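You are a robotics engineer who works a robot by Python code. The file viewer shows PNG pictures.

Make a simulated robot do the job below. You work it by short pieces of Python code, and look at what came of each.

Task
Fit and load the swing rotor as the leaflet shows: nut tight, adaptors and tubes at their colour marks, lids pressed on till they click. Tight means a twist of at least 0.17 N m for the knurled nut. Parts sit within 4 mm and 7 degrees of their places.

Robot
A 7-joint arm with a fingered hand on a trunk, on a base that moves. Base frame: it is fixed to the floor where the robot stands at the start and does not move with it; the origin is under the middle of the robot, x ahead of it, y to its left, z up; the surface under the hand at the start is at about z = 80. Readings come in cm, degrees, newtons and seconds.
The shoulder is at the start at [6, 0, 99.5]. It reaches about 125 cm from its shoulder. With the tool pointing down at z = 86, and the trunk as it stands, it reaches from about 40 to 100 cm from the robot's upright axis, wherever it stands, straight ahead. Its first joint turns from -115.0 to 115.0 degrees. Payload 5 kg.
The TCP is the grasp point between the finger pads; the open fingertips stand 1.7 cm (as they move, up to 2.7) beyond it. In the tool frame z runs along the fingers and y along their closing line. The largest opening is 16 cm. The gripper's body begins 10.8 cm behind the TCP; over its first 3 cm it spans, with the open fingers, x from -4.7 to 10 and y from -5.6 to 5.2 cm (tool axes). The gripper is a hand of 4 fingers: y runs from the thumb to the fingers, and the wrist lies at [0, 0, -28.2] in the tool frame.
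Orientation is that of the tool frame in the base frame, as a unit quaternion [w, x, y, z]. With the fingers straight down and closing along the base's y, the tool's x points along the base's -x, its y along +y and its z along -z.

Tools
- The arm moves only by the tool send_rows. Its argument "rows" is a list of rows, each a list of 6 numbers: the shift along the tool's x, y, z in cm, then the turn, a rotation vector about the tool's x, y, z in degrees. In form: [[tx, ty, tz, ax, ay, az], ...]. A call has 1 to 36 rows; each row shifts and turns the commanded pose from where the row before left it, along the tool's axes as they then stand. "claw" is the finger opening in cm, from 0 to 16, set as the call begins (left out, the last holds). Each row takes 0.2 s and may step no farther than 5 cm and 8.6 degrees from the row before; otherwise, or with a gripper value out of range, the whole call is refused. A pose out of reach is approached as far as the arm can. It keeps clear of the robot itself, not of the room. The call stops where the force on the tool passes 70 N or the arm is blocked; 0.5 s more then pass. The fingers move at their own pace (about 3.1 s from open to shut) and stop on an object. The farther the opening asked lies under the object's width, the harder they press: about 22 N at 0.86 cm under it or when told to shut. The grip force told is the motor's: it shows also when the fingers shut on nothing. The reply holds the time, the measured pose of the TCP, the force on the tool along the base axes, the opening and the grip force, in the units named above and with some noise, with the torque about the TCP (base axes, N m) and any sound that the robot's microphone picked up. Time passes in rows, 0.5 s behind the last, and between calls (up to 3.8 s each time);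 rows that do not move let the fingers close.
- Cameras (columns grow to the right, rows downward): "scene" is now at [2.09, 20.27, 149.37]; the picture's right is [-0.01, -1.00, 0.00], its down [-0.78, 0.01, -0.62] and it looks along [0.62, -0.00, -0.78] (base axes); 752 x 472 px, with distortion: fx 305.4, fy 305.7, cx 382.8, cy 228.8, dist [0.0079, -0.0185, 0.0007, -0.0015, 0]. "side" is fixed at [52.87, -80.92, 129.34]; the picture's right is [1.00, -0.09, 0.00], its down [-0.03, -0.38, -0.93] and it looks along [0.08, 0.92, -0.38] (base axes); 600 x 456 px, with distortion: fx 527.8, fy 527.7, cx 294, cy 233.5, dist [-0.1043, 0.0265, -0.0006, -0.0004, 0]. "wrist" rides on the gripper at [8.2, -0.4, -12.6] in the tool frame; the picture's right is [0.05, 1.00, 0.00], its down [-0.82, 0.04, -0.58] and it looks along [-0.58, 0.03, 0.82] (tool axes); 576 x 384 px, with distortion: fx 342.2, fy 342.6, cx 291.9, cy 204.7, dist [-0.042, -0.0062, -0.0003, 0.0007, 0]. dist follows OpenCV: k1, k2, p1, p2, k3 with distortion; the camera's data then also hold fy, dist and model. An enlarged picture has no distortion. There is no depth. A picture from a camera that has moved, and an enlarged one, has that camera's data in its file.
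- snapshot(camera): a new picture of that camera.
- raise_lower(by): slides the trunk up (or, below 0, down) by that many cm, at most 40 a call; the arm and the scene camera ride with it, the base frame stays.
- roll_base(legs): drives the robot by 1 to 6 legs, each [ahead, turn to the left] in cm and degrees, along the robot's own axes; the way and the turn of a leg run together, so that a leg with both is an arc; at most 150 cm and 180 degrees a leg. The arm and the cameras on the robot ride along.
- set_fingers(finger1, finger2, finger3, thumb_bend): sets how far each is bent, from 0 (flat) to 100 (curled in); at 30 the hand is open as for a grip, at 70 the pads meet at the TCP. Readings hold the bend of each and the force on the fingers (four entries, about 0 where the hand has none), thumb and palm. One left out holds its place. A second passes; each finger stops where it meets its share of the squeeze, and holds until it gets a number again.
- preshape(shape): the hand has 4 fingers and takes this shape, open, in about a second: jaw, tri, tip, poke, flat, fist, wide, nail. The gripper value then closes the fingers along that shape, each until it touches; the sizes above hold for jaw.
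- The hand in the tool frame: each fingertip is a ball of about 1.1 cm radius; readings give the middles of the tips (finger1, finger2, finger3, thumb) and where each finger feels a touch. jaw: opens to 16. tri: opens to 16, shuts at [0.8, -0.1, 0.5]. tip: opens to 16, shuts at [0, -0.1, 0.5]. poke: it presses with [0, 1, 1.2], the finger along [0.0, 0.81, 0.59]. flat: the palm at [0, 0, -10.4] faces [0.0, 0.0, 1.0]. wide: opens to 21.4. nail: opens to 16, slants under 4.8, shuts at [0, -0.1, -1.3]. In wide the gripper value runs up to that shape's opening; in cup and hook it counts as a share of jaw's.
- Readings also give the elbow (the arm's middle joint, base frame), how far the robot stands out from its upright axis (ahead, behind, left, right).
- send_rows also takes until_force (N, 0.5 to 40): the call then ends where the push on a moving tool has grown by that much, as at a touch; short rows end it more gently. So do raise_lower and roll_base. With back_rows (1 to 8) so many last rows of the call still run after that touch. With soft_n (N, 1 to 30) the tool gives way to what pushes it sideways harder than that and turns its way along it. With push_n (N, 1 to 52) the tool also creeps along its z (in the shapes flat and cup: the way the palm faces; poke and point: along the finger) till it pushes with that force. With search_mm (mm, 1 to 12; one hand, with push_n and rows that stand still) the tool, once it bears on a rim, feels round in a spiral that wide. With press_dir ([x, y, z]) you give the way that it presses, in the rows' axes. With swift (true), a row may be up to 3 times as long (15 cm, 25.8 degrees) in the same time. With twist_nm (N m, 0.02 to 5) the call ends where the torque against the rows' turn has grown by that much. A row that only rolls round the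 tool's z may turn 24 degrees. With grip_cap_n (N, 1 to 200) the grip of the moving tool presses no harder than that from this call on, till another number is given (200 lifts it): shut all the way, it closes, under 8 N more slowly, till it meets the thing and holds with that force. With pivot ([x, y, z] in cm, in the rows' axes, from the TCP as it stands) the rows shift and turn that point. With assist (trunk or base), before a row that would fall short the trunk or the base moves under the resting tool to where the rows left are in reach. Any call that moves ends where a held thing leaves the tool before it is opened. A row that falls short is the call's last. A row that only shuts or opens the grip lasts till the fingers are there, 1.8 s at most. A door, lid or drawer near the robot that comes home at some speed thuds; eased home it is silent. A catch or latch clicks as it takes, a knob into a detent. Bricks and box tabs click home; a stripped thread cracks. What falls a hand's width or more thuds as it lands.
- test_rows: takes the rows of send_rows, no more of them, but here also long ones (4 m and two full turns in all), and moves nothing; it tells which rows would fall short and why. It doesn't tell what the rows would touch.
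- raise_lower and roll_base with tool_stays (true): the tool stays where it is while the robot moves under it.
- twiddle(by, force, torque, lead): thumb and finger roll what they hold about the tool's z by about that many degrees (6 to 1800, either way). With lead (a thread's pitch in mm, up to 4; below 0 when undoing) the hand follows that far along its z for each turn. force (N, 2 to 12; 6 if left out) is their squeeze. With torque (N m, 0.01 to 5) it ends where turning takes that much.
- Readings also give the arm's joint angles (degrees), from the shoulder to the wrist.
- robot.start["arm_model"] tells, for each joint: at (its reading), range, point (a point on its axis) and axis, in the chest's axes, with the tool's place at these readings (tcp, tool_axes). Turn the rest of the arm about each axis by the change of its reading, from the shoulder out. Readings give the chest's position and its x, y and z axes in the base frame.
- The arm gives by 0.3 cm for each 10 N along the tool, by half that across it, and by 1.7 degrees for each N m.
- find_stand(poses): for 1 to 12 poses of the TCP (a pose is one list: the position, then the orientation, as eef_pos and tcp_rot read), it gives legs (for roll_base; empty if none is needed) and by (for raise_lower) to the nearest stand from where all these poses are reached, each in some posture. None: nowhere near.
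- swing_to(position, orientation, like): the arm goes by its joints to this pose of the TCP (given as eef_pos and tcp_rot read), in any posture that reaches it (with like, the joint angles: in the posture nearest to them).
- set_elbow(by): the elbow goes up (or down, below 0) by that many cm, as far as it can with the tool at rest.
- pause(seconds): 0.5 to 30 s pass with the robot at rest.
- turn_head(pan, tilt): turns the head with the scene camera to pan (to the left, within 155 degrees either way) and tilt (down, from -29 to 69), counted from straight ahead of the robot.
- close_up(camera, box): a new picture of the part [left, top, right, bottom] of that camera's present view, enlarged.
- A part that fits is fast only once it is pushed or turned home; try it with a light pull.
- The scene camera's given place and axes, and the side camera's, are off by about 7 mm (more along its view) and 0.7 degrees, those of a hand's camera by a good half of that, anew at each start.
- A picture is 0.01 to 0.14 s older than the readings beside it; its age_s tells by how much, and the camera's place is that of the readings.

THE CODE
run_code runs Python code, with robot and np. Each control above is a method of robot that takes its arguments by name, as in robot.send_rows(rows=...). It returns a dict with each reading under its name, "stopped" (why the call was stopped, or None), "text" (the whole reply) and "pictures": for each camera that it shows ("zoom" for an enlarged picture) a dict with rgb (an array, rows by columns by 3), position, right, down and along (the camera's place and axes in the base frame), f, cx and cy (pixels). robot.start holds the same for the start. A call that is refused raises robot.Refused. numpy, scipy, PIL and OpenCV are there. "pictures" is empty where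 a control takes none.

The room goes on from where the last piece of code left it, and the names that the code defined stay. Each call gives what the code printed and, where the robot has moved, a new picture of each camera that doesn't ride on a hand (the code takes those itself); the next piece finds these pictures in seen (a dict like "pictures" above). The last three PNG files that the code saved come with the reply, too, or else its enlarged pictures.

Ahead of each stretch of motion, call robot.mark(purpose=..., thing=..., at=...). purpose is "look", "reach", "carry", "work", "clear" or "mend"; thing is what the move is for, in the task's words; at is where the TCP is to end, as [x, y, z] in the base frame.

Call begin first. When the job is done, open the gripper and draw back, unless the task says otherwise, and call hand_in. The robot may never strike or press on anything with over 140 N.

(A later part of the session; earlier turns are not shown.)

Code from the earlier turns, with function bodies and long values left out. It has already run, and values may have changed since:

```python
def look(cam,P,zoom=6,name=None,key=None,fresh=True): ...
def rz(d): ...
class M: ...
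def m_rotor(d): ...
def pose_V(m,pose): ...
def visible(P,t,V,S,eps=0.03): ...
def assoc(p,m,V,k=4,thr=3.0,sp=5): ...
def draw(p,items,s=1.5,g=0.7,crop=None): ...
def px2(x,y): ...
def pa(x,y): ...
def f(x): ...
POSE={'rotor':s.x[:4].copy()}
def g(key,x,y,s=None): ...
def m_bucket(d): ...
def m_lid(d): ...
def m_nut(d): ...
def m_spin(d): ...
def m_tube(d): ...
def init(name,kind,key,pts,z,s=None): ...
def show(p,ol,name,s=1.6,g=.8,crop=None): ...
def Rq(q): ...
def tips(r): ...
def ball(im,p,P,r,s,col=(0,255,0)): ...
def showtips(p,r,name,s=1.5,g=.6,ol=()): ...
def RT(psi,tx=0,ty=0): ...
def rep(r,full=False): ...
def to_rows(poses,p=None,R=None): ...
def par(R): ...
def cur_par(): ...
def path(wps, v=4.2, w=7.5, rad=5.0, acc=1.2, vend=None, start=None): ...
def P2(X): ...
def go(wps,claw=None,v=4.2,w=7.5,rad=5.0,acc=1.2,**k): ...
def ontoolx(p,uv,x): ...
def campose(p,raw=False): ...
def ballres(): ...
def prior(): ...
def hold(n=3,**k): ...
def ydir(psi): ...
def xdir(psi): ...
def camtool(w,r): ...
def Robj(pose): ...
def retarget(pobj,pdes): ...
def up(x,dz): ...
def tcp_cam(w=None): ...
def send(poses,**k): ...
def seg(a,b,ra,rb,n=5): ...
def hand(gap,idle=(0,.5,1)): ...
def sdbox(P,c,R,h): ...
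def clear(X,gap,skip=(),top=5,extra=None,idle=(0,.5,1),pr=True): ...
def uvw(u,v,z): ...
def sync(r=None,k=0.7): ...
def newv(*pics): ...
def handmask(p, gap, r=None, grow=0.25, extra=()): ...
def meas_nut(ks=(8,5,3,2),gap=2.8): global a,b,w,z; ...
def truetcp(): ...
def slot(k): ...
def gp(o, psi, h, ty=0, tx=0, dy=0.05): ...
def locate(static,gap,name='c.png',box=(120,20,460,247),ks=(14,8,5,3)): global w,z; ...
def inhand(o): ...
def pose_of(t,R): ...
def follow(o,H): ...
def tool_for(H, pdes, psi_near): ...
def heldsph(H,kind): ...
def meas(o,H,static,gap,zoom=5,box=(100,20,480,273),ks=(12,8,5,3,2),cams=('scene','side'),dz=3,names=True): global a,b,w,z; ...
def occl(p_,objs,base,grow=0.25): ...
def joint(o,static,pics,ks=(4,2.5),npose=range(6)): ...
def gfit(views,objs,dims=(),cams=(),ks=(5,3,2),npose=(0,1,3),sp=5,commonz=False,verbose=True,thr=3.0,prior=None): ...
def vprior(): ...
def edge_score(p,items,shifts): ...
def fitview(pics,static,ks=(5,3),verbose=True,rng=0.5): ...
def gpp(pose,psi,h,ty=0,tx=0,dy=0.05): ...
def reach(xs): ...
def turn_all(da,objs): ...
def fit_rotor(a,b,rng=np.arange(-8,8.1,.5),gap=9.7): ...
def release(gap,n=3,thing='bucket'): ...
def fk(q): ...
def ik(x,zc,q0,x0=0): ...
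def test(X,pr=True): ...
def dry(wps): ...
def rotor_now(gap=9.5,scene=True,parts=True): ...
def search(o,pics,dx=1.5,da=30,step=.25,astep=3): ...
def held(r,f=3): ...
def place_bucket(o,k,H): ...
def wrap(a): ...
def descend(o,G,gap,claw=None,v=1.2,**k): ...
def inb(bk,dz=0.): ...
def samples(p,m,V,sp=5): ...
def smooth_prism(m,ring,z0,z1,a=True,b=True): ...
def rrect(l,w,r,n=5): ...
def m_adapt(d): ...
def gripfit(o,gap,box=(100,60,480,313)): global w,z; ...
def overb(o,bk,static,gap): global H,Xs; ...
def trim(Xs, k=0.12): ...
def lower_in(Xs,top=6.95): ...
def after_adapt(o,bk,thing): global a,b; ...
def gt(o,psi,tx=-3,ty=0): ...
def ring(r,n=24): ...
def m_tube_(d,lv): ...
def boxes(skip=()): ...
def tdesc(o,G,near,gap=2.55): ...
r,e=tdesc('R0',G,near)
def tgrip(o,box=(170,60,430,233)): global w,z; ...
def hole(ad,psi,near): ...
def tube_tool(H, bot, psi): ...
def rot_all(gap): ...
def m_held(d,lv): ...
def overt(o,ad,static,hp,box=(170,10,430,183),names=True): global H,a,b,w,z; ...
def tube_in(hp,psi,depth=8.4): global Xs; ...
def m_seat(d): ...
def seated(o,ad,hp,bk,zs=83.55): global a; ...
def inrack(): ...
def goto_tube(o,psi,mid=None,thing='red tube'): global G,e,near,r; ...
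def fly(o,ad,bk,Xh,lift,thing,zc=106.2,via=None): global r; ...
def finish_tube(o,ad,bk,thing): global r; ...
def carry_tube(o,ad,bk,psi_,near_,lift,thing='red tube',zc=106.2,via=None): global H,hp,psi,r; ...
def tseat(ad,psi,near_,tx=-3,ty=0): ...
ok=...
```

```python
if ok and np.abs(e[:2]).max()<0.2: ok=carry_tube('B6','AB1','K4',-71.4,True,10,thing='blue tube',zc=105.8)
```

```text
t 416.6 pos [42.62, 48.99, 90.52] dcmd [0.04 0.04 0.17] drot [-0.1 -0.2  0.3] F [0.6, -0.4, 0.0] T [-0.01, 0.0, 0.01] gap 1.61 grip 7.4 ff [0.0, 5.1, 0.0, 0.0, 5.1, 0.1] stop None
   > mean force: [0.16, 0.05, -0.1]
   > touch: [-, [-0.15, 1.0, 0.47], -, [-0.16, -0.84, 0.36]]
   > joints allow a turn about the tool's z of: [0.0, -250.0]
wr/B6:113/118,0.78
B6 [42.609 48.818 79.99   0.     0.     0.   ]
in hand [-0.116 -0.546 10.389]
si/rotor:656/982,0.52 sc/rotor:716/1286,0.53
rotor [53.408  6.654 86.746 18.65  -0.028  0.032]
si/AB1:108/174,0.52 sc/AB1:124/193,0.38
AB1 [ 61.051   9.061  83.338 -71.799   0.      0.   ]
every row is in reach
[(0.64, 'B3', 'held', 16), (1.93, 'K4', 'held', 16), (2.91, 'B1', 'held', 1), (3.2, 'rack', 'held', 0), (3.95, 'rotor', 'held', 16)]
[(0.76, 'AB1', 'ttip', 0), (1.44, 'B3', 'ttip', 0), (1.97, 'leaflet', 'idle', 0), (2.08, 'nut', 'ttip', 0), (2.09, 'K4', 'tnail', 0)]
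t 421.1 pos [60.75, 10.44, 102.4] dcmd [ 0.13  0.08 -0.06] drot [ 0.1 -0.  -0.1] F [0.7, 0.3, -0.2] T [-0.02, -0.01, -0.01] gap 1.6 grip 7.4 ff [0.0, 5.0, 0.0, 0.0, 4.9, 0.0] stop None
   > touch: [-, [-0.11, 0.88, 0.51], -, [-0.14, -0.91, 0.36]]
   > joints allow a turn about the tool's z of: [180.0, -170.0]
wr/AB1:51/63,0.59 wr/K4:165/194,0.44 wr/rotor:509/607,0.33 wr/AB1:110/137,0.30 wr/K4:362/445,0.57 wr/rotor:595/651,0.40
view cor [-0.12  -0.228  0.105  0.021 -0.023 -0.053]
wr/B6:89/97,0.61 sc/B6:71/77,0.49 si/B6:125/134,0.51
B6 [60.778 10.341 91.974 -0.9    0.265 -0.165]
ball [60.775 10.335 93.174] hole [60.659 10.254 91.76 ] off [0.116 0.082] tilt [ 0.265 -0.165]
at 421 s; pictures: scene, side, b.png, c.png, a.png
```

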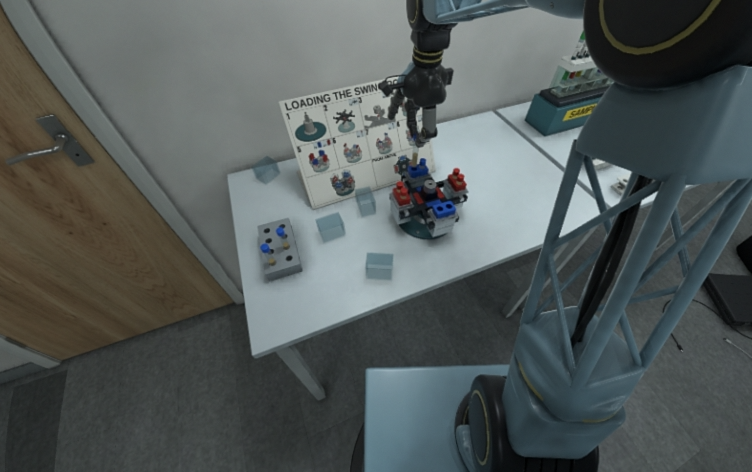

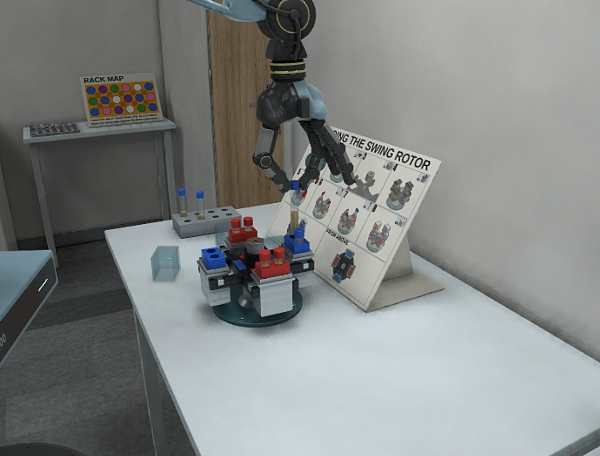

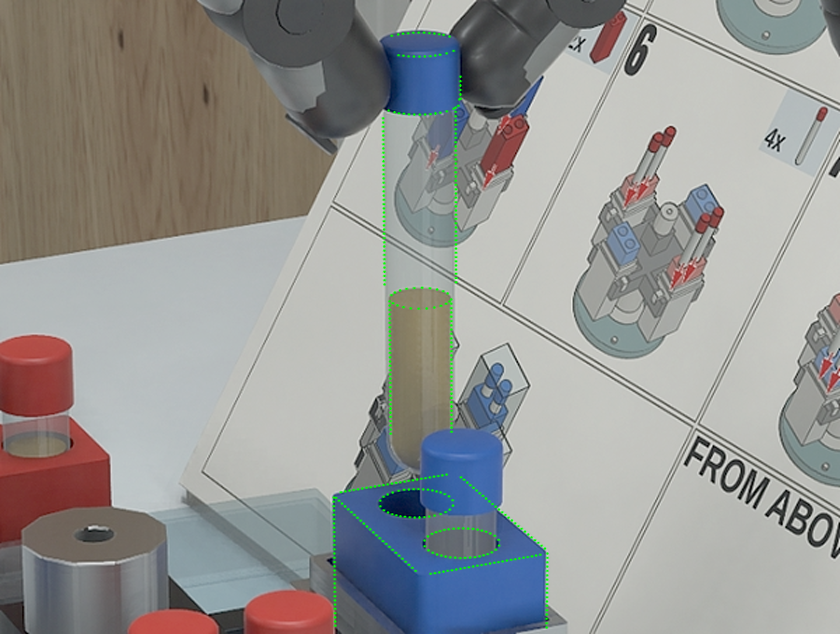

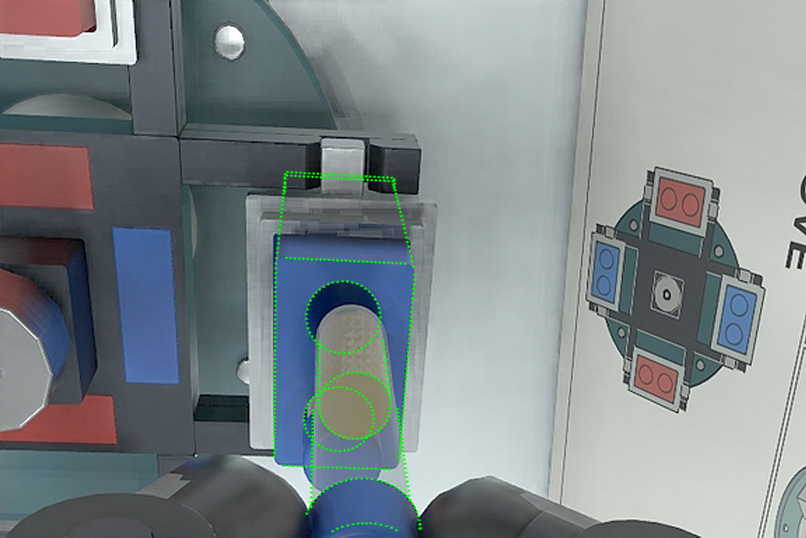

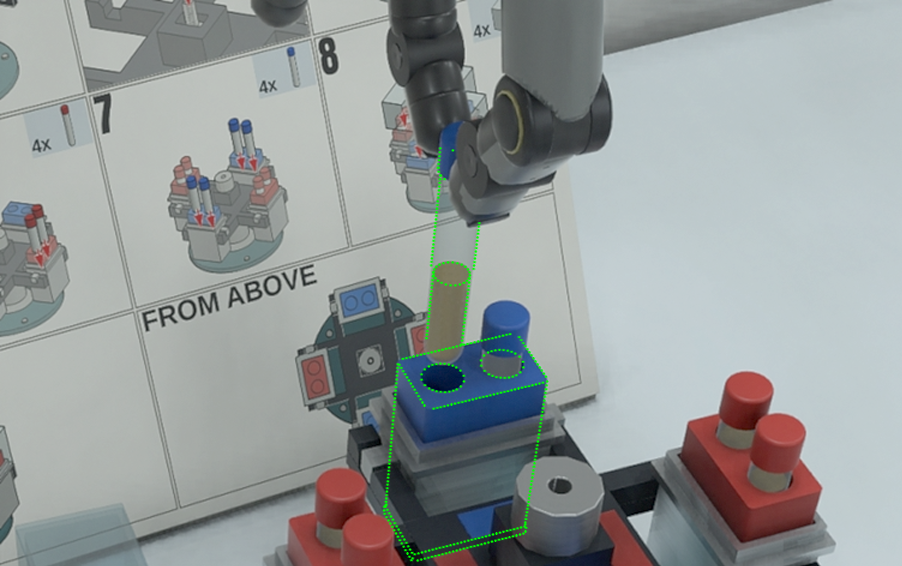

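```python
ok=finish_tube('B6','AB1','K4','blue tube')
if ok and abs(POSE['B6'][2]-83.63)<0.2: ok=goto_tube('B1',-66,thing='blue tube')
else: ok=False
for n_,ps in ((False,(-66,-64,-62,-60,-58)),(True,(-84,-82,-80,-78))):
    print(n_,[(p_,clear(tseat('AB2',p_,n_),2.55,pr=False,skip=['AB2','K2'])[0][:3]) for p_ in ps])
```

```text
t 425.7 pos [60.71, 10.25, 93.91] dcmd [ 0.03 -0.14 -0.06] drot [ 0.2 -0.1 -0. ] F [-0.5, 0.1, 1.0] T [0.02, 0.01, -0.02] gap 1.61 grip 6.5 ff [0.0, 5.5, 0.1, 0.0, 5.6, 0.0] stop stopped in row 14: the force on the tool changed by as much as was asked; the commanded pose now lies on the row's line, as far along as the tool got
   > touch: [-, [-0.14, 0.88, 0.5], -, [-0.09, -0.91, 0.5]]
   > joints allow a turn about the tool's z of: [180.0, -140.0]
   > stopped in row 14: the force on the tool changed by as much as was asked; the commanded pose now lies on the row's line, as far along as the tool got
left 0.21016574558296952
top now 94.12054009304475
t 427.4 pos [60.71, 10.25, 93.87] dcmd [ 0.03 -0.14 -0.1 ] drot [ 0.2 -0.1 -0. ] F [-0.4, 0.1, 0.5] T [0.03, -0.05, -0.02] gap 2.62 grip 0.0 ff [0.1, 0.0, 0.0, 0.1, 0.0, 0.1] stop None
   > mean force: [0.09, 0.02, 0.4]
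   > joints allow a turn about the tool's z of: [180.0, -140.0]
wr/AB1:69/107,0.50 wr/K4:164/208,0.45 wr/rotor:526/676,0.38 wr/AB1:113/185,0.90 wr/K4:273/353,0.50 wr/rotor:467/564,0.47
view cor [-0.136 -0.101 -0.054 -0.026 -0.009 -0.122]
true [60.677 10.246 93.91 ] cmd [60.684 10.386 93.968] read [60.71, 10.25, 93.87] rot err [-0.006 -0.186  0.039]
wr/B6:42/47,0.21 sc/B6:17/18,0.26
B6 [60.669 10.26  83.689  0.     0.     0.   ]
top 94.23934222974424 off [0.009 0.007]
every row is in reach
[(1.46, 'B1', 'ttip', 12), (2.82, 'B4', 'ttip', 12), (3.12, 'R5', 'tnail', 2), (3.48, 'B6', 'fnail', 0), (4.36, 'R2', 'tnail', 2)]
[(2.05, 'B4', 'ttip', 0), (4.64, 'rack', 'tnail', 0), (8.11, 'leaflet', 'idle', 0), (8.34, 'table', 'tnail', 0), (8.35, 'L3', 'idle', 0)]
t 430.8 pos [40.56, 43.71, 93.46] dcmd [-0.05 -0.26  0.1 ] drot [-0.2 -0.1 -0.1] F [0.0, 0.3, 0.5] T [0.0, 0.02, 0.01] gap 2.62 grip 0.0 ff [0.0, 0.0, 0.0, 0.0, 0.0, 0.0] stop None
   > joints allow a turn about the tool's z of: [30.0, -250.0]
wr/B1:71/76,0.28 wr/B4:56/58,0.36 wr/B1:87/88,0.38 wr/B4:91/93,0.36
view cor [-0.152 -0.198 -0.081  0.036  0.016 -0.041]
true [40.422 43.845 93.434] cmd [40.612 43.966 93.356] read [40.56, 43.71, 93.46] rot err [-0.082 -0.027 -0.213]
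t 432.7 pos [40.81, 43.95, 90.43] dcmd [0.29 0.04 0.07] drot [-0.  -0.1 -0.1] F [-0.6, 0.0, -0.3] T [0.01, -0.01, -0.03] gap 2.62 grip 0.1 ff [0.0, 0.1, 0.1, 0.1, 0.1, 0.0] stop None
   > joints allow a turn about the tool's z of: [20.0, -250.0]
wr/B1:77/82,0.34 wr/B4:65/68,0.37 wr/B1:91/99,0.47 wr/B4:108/115,0.40
view cor [-0.323 -0.196 -0.061  0.044  0.004 -0.05 ]
true [40.665 43.976 90.285] cmd [40.517 43.905 90.356] read [40.81, 43.95, 90.43] rot err [-0.073 -0.135 -0.167]
err lateral/along/up [-0.012  0.052 -0.071]
False [(-66, (0.55, 'nut', 'idle')), (-64, (0.69, 'nut', 'idle')), (-62, (0.83, 'nut', 'idle')), (-60, (0.81, 'nut', 'idle')), (-58, (0.69, 'nut', 'idle'))]
True [(-84, (0.55, 'nut', 'idle')), (-82, (0.75, 'nut', 'idle')), (-80, (0.71, 'nut', 'idle')), (-78, (0.57, 'nut', 'idle'))]
at 433 s; pictures: scene, side, a.png, c.png
```

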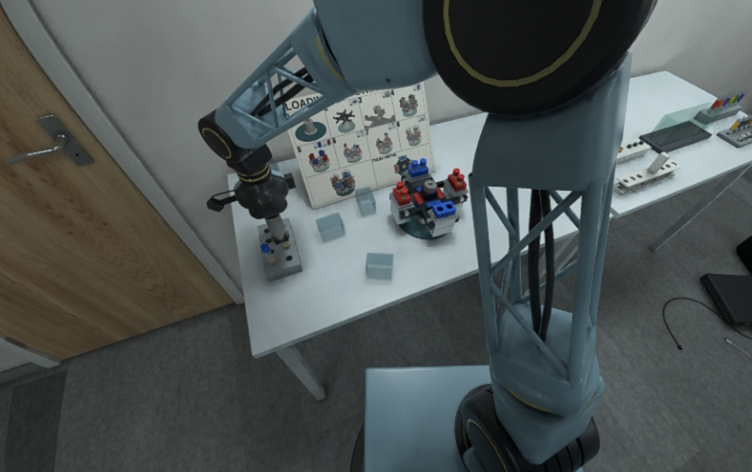

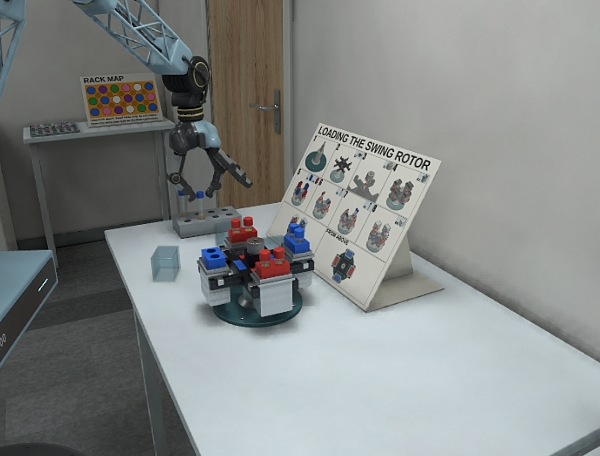

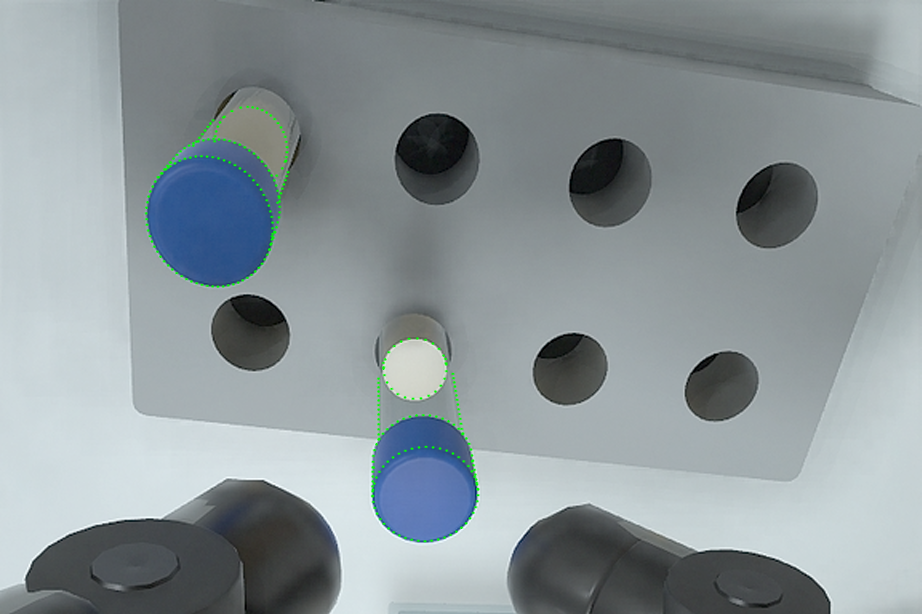

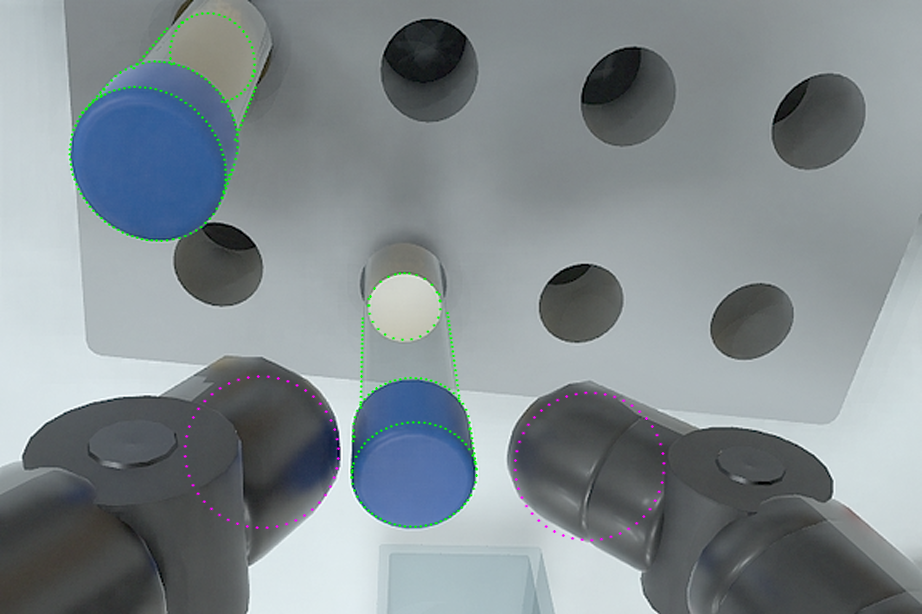

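```python
if ok and np.abs(e[:2]).max()<0.2: ok=carry_tube('B1','AB2','K2',-62,False,9.5,thing='blue tube',zc=105.8)
```

```text
t 434.0 pos [40.8, 43.95, 90.45] dcmd [ 0.14 -0.03  0.16] drot [-0.  -0.1 -0.1] F [-1.0, 0.2, -0.1] T [0.0, 0.01, 0.0] gap 1.62 grip 7.2 ff [0.1, 4.9, 0.0, 0.0, 5.1, 0.1] stop None
   > mean force: [0.06, -0.09, 0.46]
   > touch: [-, [-0.1, 0.92, 0.5], -, [0.05, -0.85, 0.42]]
   > joints allow a turn about the tool's z of: [20.0, -250.0]
wr/B1:101/110,0.35
B1 [40.647 43.913 79.99   0.     0.     0.   ]
in hand [-0.045 -0.574 10.3  ]
si/rotor:662/982,0.55 sc/rotor:869/1286,0.48
rotor [53.412  6.656 86.746 18.658 -0.028  0.032]
si/AB2:96/180,0.46 sc/AB2:122/209,0.25
AB2 [ 45.941   3.923  83.341 -72.018   0.      0.   ]
every row is in reach
[(1.92, 'K2', 'held', 16), (3.01, 'rack', 'held', 0), (3.8, 'rotor', 'held', 16), (3.83, 'B4', 'held', 0), (3.9, 'R2', 'held', 9)]
[(0.65, 'AB2', 'ttip', 0), (0.82, 'nut', 'idle', 0), (1.99, 'B3', 'idle', 0), (1.99, 'K2', 'tnail', 0), (2.05, 'spin', 'idle', 0)]
t 438.5 pos [46.34, 2.65, 102.25] dcmd [ 0.   -0.13 -0.13] drot [ 0.1 -0.1 -0.3] F [0.5, -0.2, -0.7] T [0.0, 0.0, 0.01] gap 1.61 grip 7.6 ff [0.0, 5.1, 0.0, 0.0, 5.0, 0.0] stop None
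   > touch: [-, [-0.05, 0.86, 0.49], -, [0.1, -0.89, 0.42]]
   > joints allow a turn about the tool's z of: [200.0, -140.0]
wr/AB2:107/107,0.66 wr/K2:201/220,0.34 wr/rotor:553/635,0.44 wr/AB2:221/244,0.94 wr/K2:449/505,0.69 wr/rotor:906/1025,0.51
view cor [-0.215 -0.014 -0.109  0.008 -0.104  0.037]
wr/B1:87/97,0.53 sc/B1:79/86,0.43 si/B1:125/143,0.68
B1 [46.243  2.614 91.98   4.     0.071  0.547]
ball [46.255  2.613 93.18 ] hole [46.329  2.729 91.763] off [-0.074 -0.116] tilt [0.071 0.547]
at 438 s; pictures: scene, side, b.png, c.png, a.png
```

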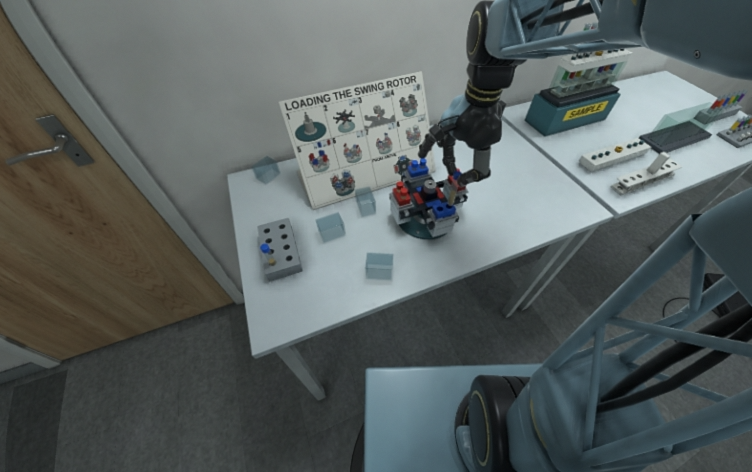

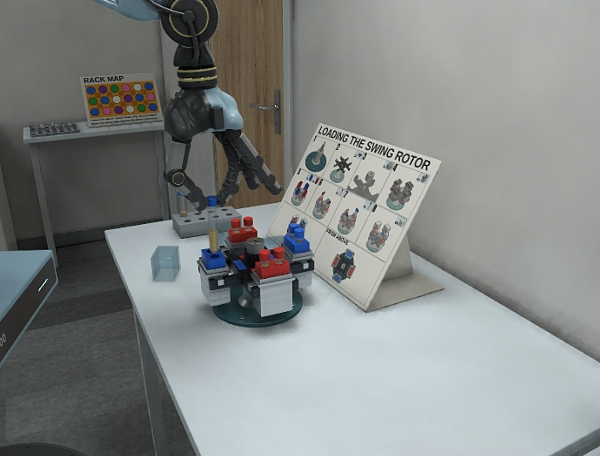

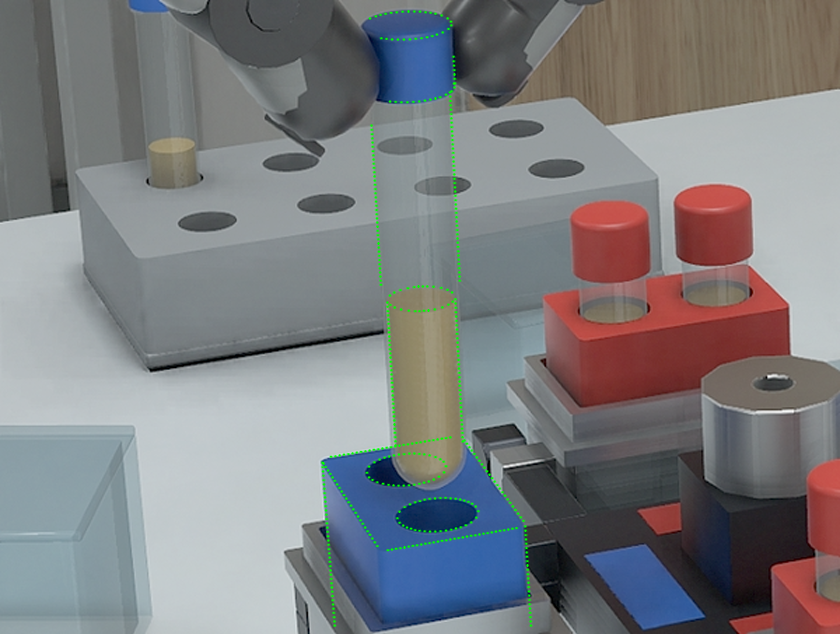

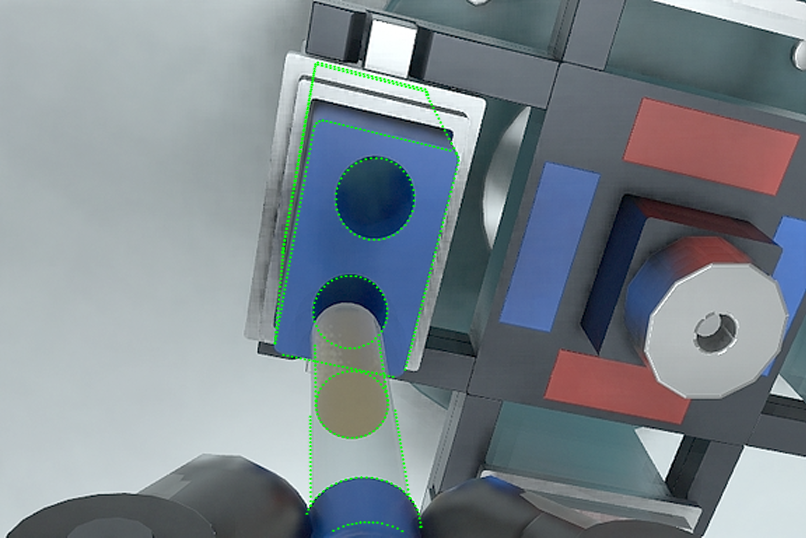

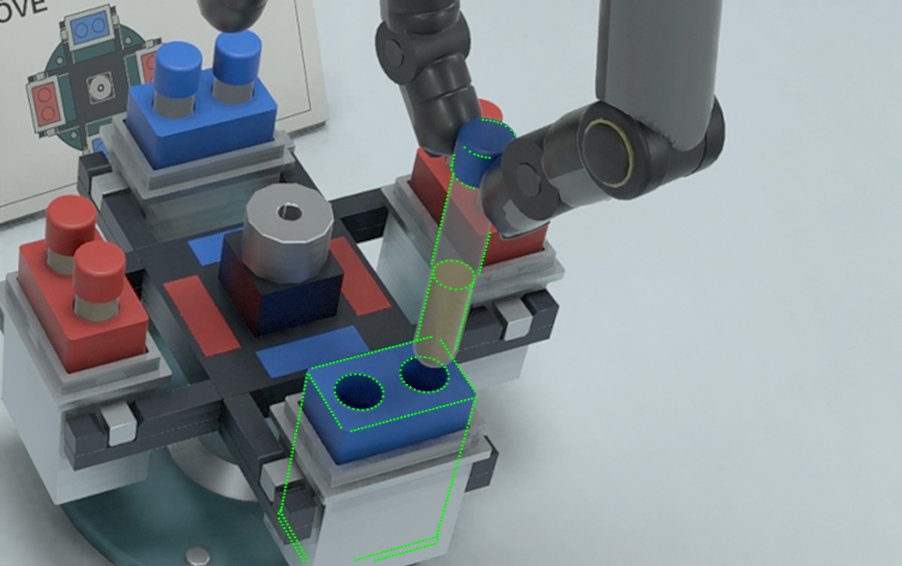

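```python
ok=finish_tube('B1','AB2','K2','blue tube')
if ok and abs(POSE['B1'][2]-83.63)<0.2: ok=goto_tube('B4',-68,thing='blue tube')
else: ok=False
```

```text
t 442.9 pos [46.39, 2.94, 93.96] dcmd [0.09 0.21 0.12] drot [ 0.2 -0.   0.4] F [-0.3, 0.8, 1.1] T [0.0, 0.01, 0.0] gap 1.63 grip 7.0 ff [0.0, 5.8, 0.0, 0.1, 6.0, 0.0] stop stopped in row 14: the force on the tool changed by as much as was asked; the commanded pose now lies on the row's line, as far along as the tool got
   > touch: [-, [-0.14, 0.94, 0.48], -, [0.08, -0.86, 0.4]]
   > joints allow a turn about the tool's z of: [190.0, -140.0]
   > stopped in row 14: the force on the tool changed by as much as was asked; the commanded pose now lies on the row's line, as far along as the tool got
left 0.11980093347703757
top now 94.03285476902056
t 444.6 pos [46.4, 2.95, 93.93] dcmd [0.1  0.22 0.09] drot [ 0.2 -0.   0.4] F [0.2, 0.2, -0.7] T [0.02, 0.01, -0.01] gap 2.6 grip 0.1 ff [0.0, 0.0, 0.0, 0.0, 0.1, 0.1] stop None
   > mean force: [-0.28, 0.03, 0.35]
   > joints allow a turn about the tool's z of: [190.0, -140.0]
wr/AB2:127/145,0.62 wr/K2:256/292,0.62 wr/rotor:533/661,0.40 wr/AB2:198/259,0.52 wr/K2:381/469,1.04 wr/rotor:586/759,0.38
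view cor [-0.071 -0.014 -0.087 -0.023 -0.066  0.055]
true [46.356  2.867 93.877] cmd [46.3    2.728 93.838] read [46.4, 2.95, 93.93] rot err [ 0.265 -0.169  0.137]
wr/B1:44/47,0.14 sc/B1:34/35,0.42
B1 [46.356  2.836 83.698  0.     0.     0.   ]
top 94.24848028742657 off [0.027 0.107]
every row is in reach
[(1.46, 'B4', 'ttip', 14), (3.06, 'B1', 'ttip', 0), (3.71, 'R2', 'fnail', 2), (3.71, 'R5', 'idle', 3), (5.12, 'nut', 'idle', 0)]
[(4.66, 'rack', 'tnail', 0), (8.34, 'table', 'tnail', 0), (10.21, 'L3', 'idle', 0), (12.94, 'leaflet', 'idle', 0), (15.1, 'foot', 'idle', 0)]
t 448.5 pos [35.72, 46.36, 93.43] dcmd [-0.15 -0.14  0.07] drot [ 0.2 -0.  -0.1] F [-0.1, 0.3, 1.2] T [0.0, 0.0, 0.01] gap 2.6 grip 0.2 ff [0.0, 0.0, 0.0, 0.1, 0.1, 0.0] stop None
   > joints allow a turn about the tool's z of: [0.0, -260.0]
wr/B4:71/76,0.17 wr/B4:86/90,0.31
view cor [-0.156 -0.203  0.003  0.021 -0.017 -0.004]
true [35.628 46.435 93.336] cmd [35.872 46.501 93.356] read [35.72, 46.36, 93.43] rot err [-0.017 -0.05   0.053]
t 450.4 pos [35.94, 46.55, 90.4] dcmd [0.18 0.08 0.04] drot [0.3 0.  0.1] F [-0.2, -0.7, 0.0] T [-0.02, 0.0, 0.03] gap 2.6 grip 0.1 ff [0.0, 0.0, 0.1, 0.1, 0.0, 0.0] stop None
   > joints allow a turn about the tool's z of: [0.0, -260.0]
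wr/B4:77/81,0.15 wr/B4:96/100,0.23
view cor [-0.287 -0.042 -0.025  0.007 -0.025 -0.003]
true [35.792 46.519 90.358] cmd [35.756 46.47  90.356] read [35.94, 46.55, 90.4] rot err [ 0.082 -0.085  0.18 ]
err lateral/along/up [ 0.046 -0.068  0.002]
at 450 s; pictures: scene, side, a.png, c.png
```

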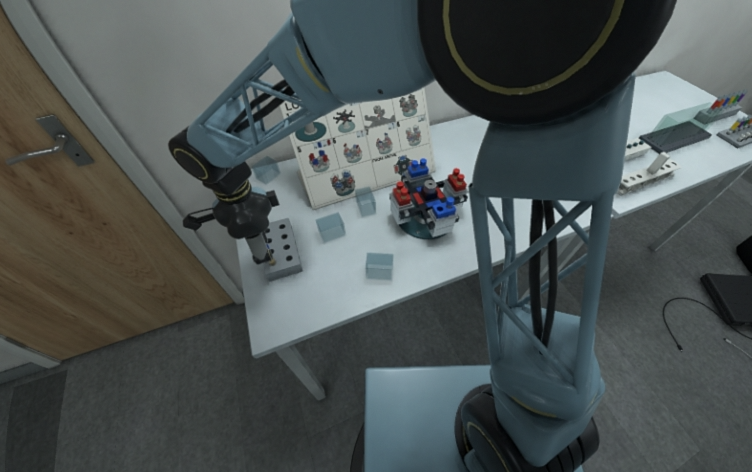

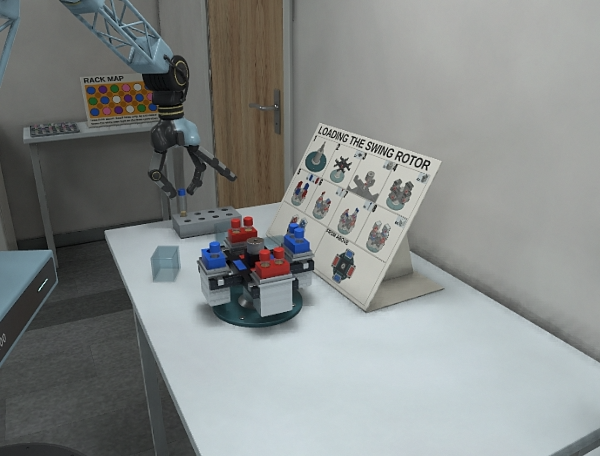

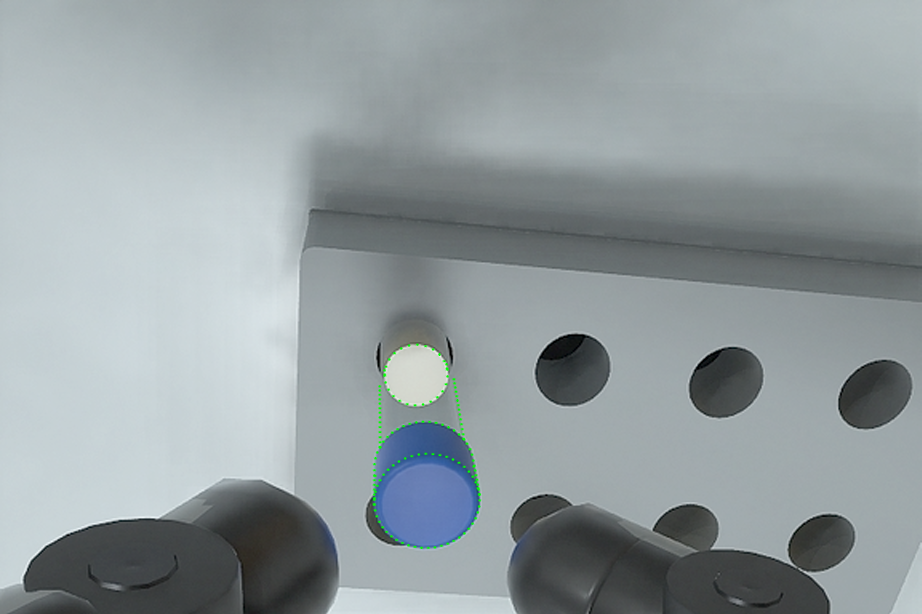

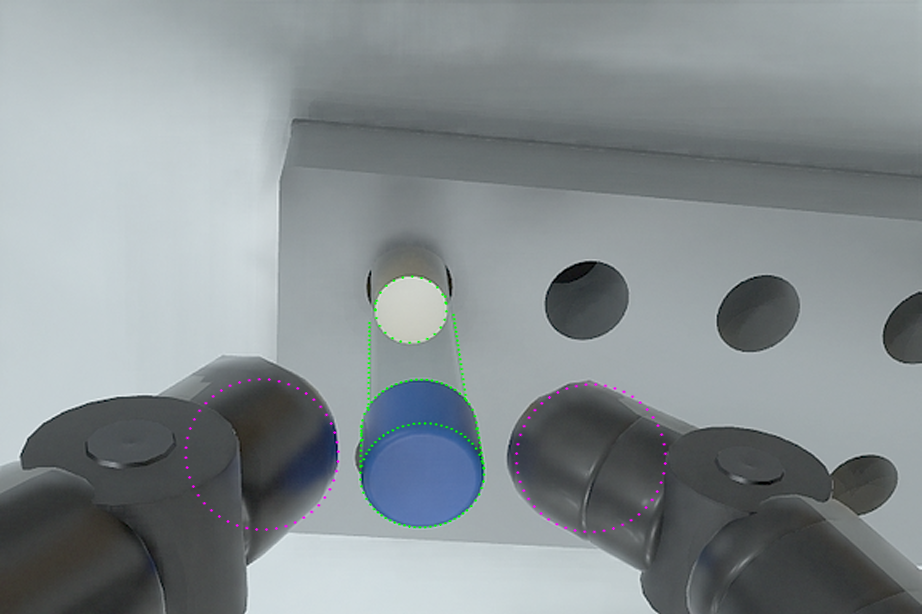

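```python
if ok and np.abs(e[:2]).max()<0.2: ok=carry_tube('B4','AB2','K2',-81,True,9.5,thing='blue tube',zc=105.8)
```

```text
t 451.7 pos [35.94, 46.54, 90.4] dcmd [0.15 0.02 0.04] drot [0.3 0.  0.1] F [-0.2, 0.0, 0.1] T [-0.01, 0.0, 0.02] gap 1.56 grip 7.2 ff [0.1, 5.5, 0.1, 0.0, 5.6, 0.0] stop None
   > mean force: [-0.27, -0.22, 0.23]
   > touch: [-, [-0.08, 0.86, 0.5], -, [-0.1, -0.86, 0.36]]
   > joints allow a turn about the tool's z of: [0.0, -260.0]
wr/B4:104/111,0.62
B4 [35.842 46.436 79.99   0.     0.     0.   ]
in hand [-0.093 -0.532 10.363]
si/rotor:656/982,0.58 sc/rotor:859/1286,0.50
rotor [53.423  6.654 86.746 18.607 -0.028  0.032]
si/AB2:82/180,0.49 sc/AB2:113/209,0.29
AB2 [ 45.948   3.925  83.341 -72.15    0.      0.   ]
every row is in reach
[(0.61, 'B1', 'held', 16), (1.92, 'K2', 'held', 16), (3.04, 'rack', 'held', 0), (3.96, 'rotor', 'held', 16), (4.94, 'R2', 'held', 10)]
[(0.72, 'AB2', 'ttip', 0), (0.72, 'nut', 'idle', 0), (1.14, 'B1', 'ftip', 0), (1.97, 'B6', 'idle', 0), (1.99, 'spin', 'idle', 0)]
t 456.1 pos [45.61, 5.25, 102.37] dcmd [ 0.07  0.04 -0.07] drot [0.2 0.1 0.2] F [-0.2, -0.2, -1.0] T [0.01, -0.01, 0.04] gap 1.51 grip 6.7 ff [0.1, 5.4, 0.0, 0.0, 5.3, 0.1] stop None
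   > touch: [-, [-0.08, 0.93, 0.5], -, [-0.14, -0.94, 0.47]]
   > joints allow a turn about the tool's z of: [170.0, -170.0]
wr/AB2:53/61,0.46 wr/K2:167/178,0.48 wr/rotor:526/608,0.39 wr/AB2:97/129,0.34 wr/K2:351/402,1.48 wr/rotor:853/963,0.41
view cor [-0.251  0.016 -0.063  0.006 -0.051  0.037]
wr/B4:82/97,0.48 sc/B4:57/73,1.03 si/B4:128/150,0.64
B4 [ 45.53    5.087  92.056 -13.      0.187  -0.28 ]
ball [45.524  5.083 93.256] hole [45.563  5.12  91.763] off [-0.039 -0.038] tilt [ 0.187 -0.28 ]
at 456 s; pictures: scene, side, b.png, c.png, a.png
```

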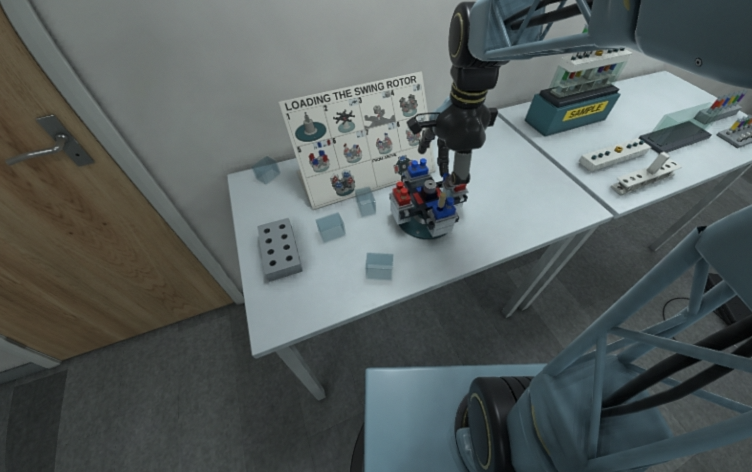

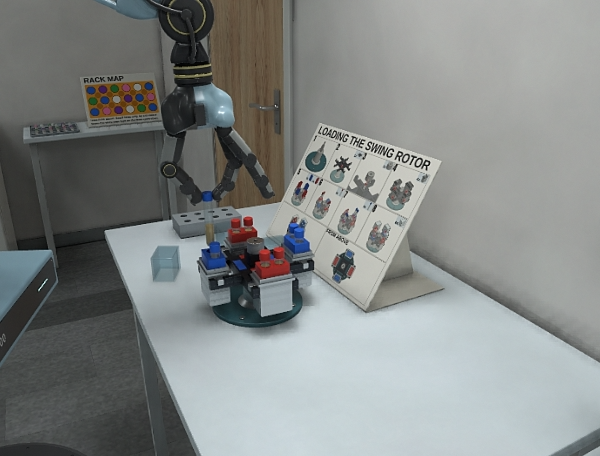

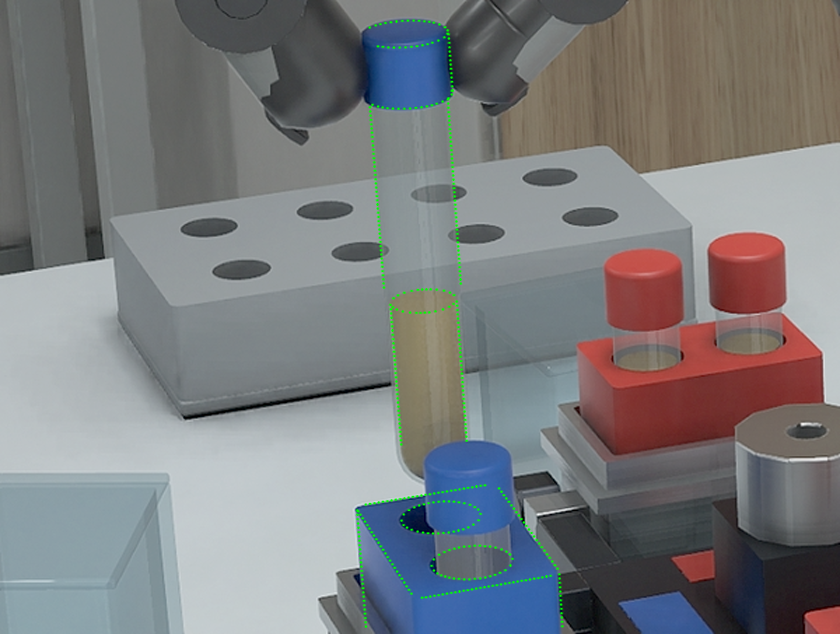

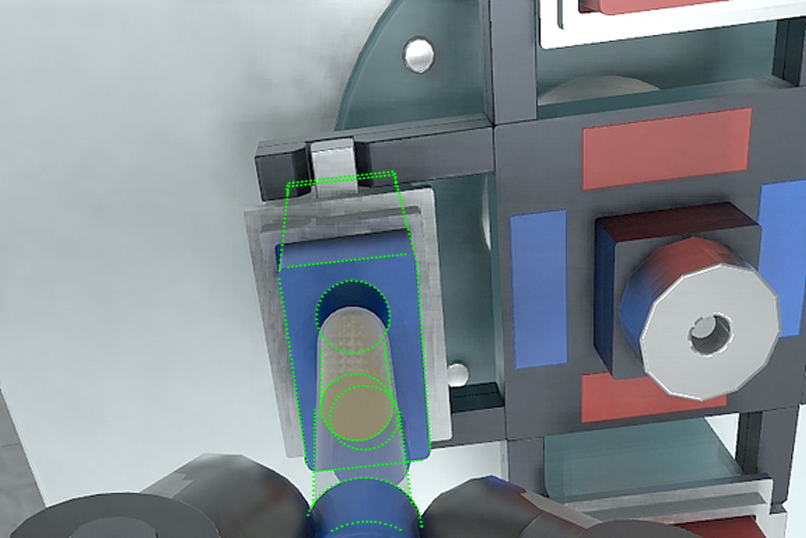

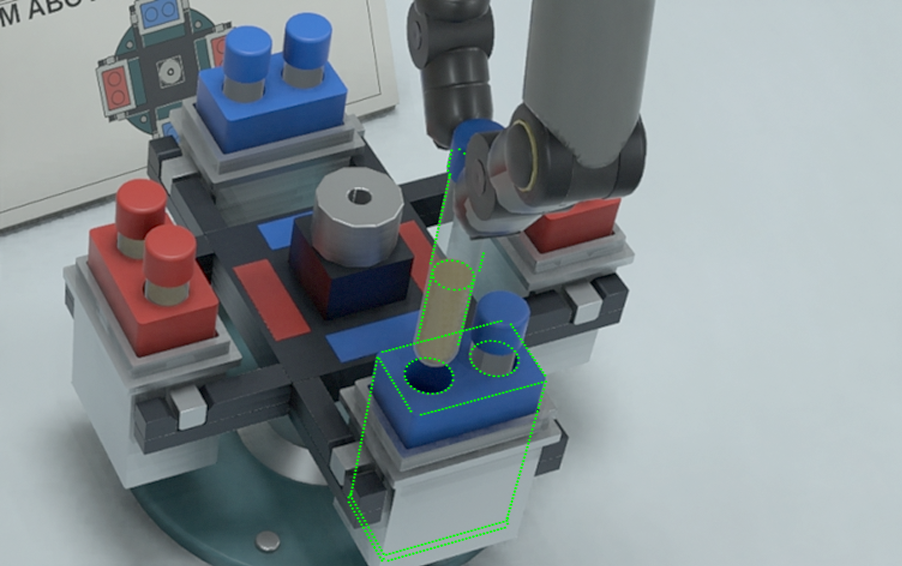

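```python
ok=finish_tube('B4','AB2','K2','blue tube')
a=look('scene',np.array([45,26,83]),5); b=look('side',np.array([42,24,83]),4); a2=look('scene',POSE['L4'][:3]+[0,0,3],6)
L=['L1','L2','L3','L4']
show(a,L,'a.png',1.5,.7); show(b,L,'b.png',1.5,.7); show(a2,L,'c.png',1.3,.7)
```

```text
t 460.6 pos [45.54, 5.28, 93.93] dcmd [0.05 0.07 0.08] drot [-0.1 -0.1  0.1] F [-0.7, 0.2, 2.2] T [0.0, 0.0, 0.0] gap 1.58 grip 7.3 ff [0.0, 6.1, 0.1, 0.1, 6.2, 0.0] stop stopped in row 14: the force on the tool changed by as much as was asked; the commanded pose now lies on the row's line, as far along as the tool got
   > touch: [-, [-0.07, 0.93, 0.45], -, [-0.07, -0.74, 0.34]]
   > joints allow a turn about the tool's z of: [170.0, -170.0]
   > stopped in row 14: the force on the tool changed by as much as was asked; the commanded pose now lies on the row's line, as far along as the tool got
left 0.04213356664752155
top now 93.95518740219104
t 462.3 pos [45.55, 5.28, 93.89] dcmd [0.06 0.07 0.04] drot [-0.1 -0.1  0.1] F [0.5, 0.4, 0.4] T [-0.01, -0.01, -0.05] gap 2.6 grip 0.0 ff [0.0, 0.1, 0.1, 0.1, 0.0, 0.0] stop None
   > mean force: [0.02, 0.16, 0.6]
   > joints allow a turn about the tool's z of: [170.0, -170.0]
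wr/AB2:71/107,0.40 wr/K2:158/197,0.81 wr/rotor:509/636,0.40 wr/AB2:106/179,0.31 wr/K2:239/333,1.57 wr/rotor:621/792,0.39
view cor [-0.248  0.197 -0.027 -0.048 -0.025  0.015]
true [45.569  5.227 93.946] cmd [45.493  5.205 93.854] read [45.55, 5.28, 93.89] rot err [ 0.1   -0.186 -0.092]
wr/B4:39/44,0.36 sc/B4:15/17,0.24
B4 [45.49   5.156 83.684  0.     0.     0.   ]
top 94.23432728719908 off [-0.073  0.036]
at 462 s; pictures: scene, side, a.png, b.png, c.png
```

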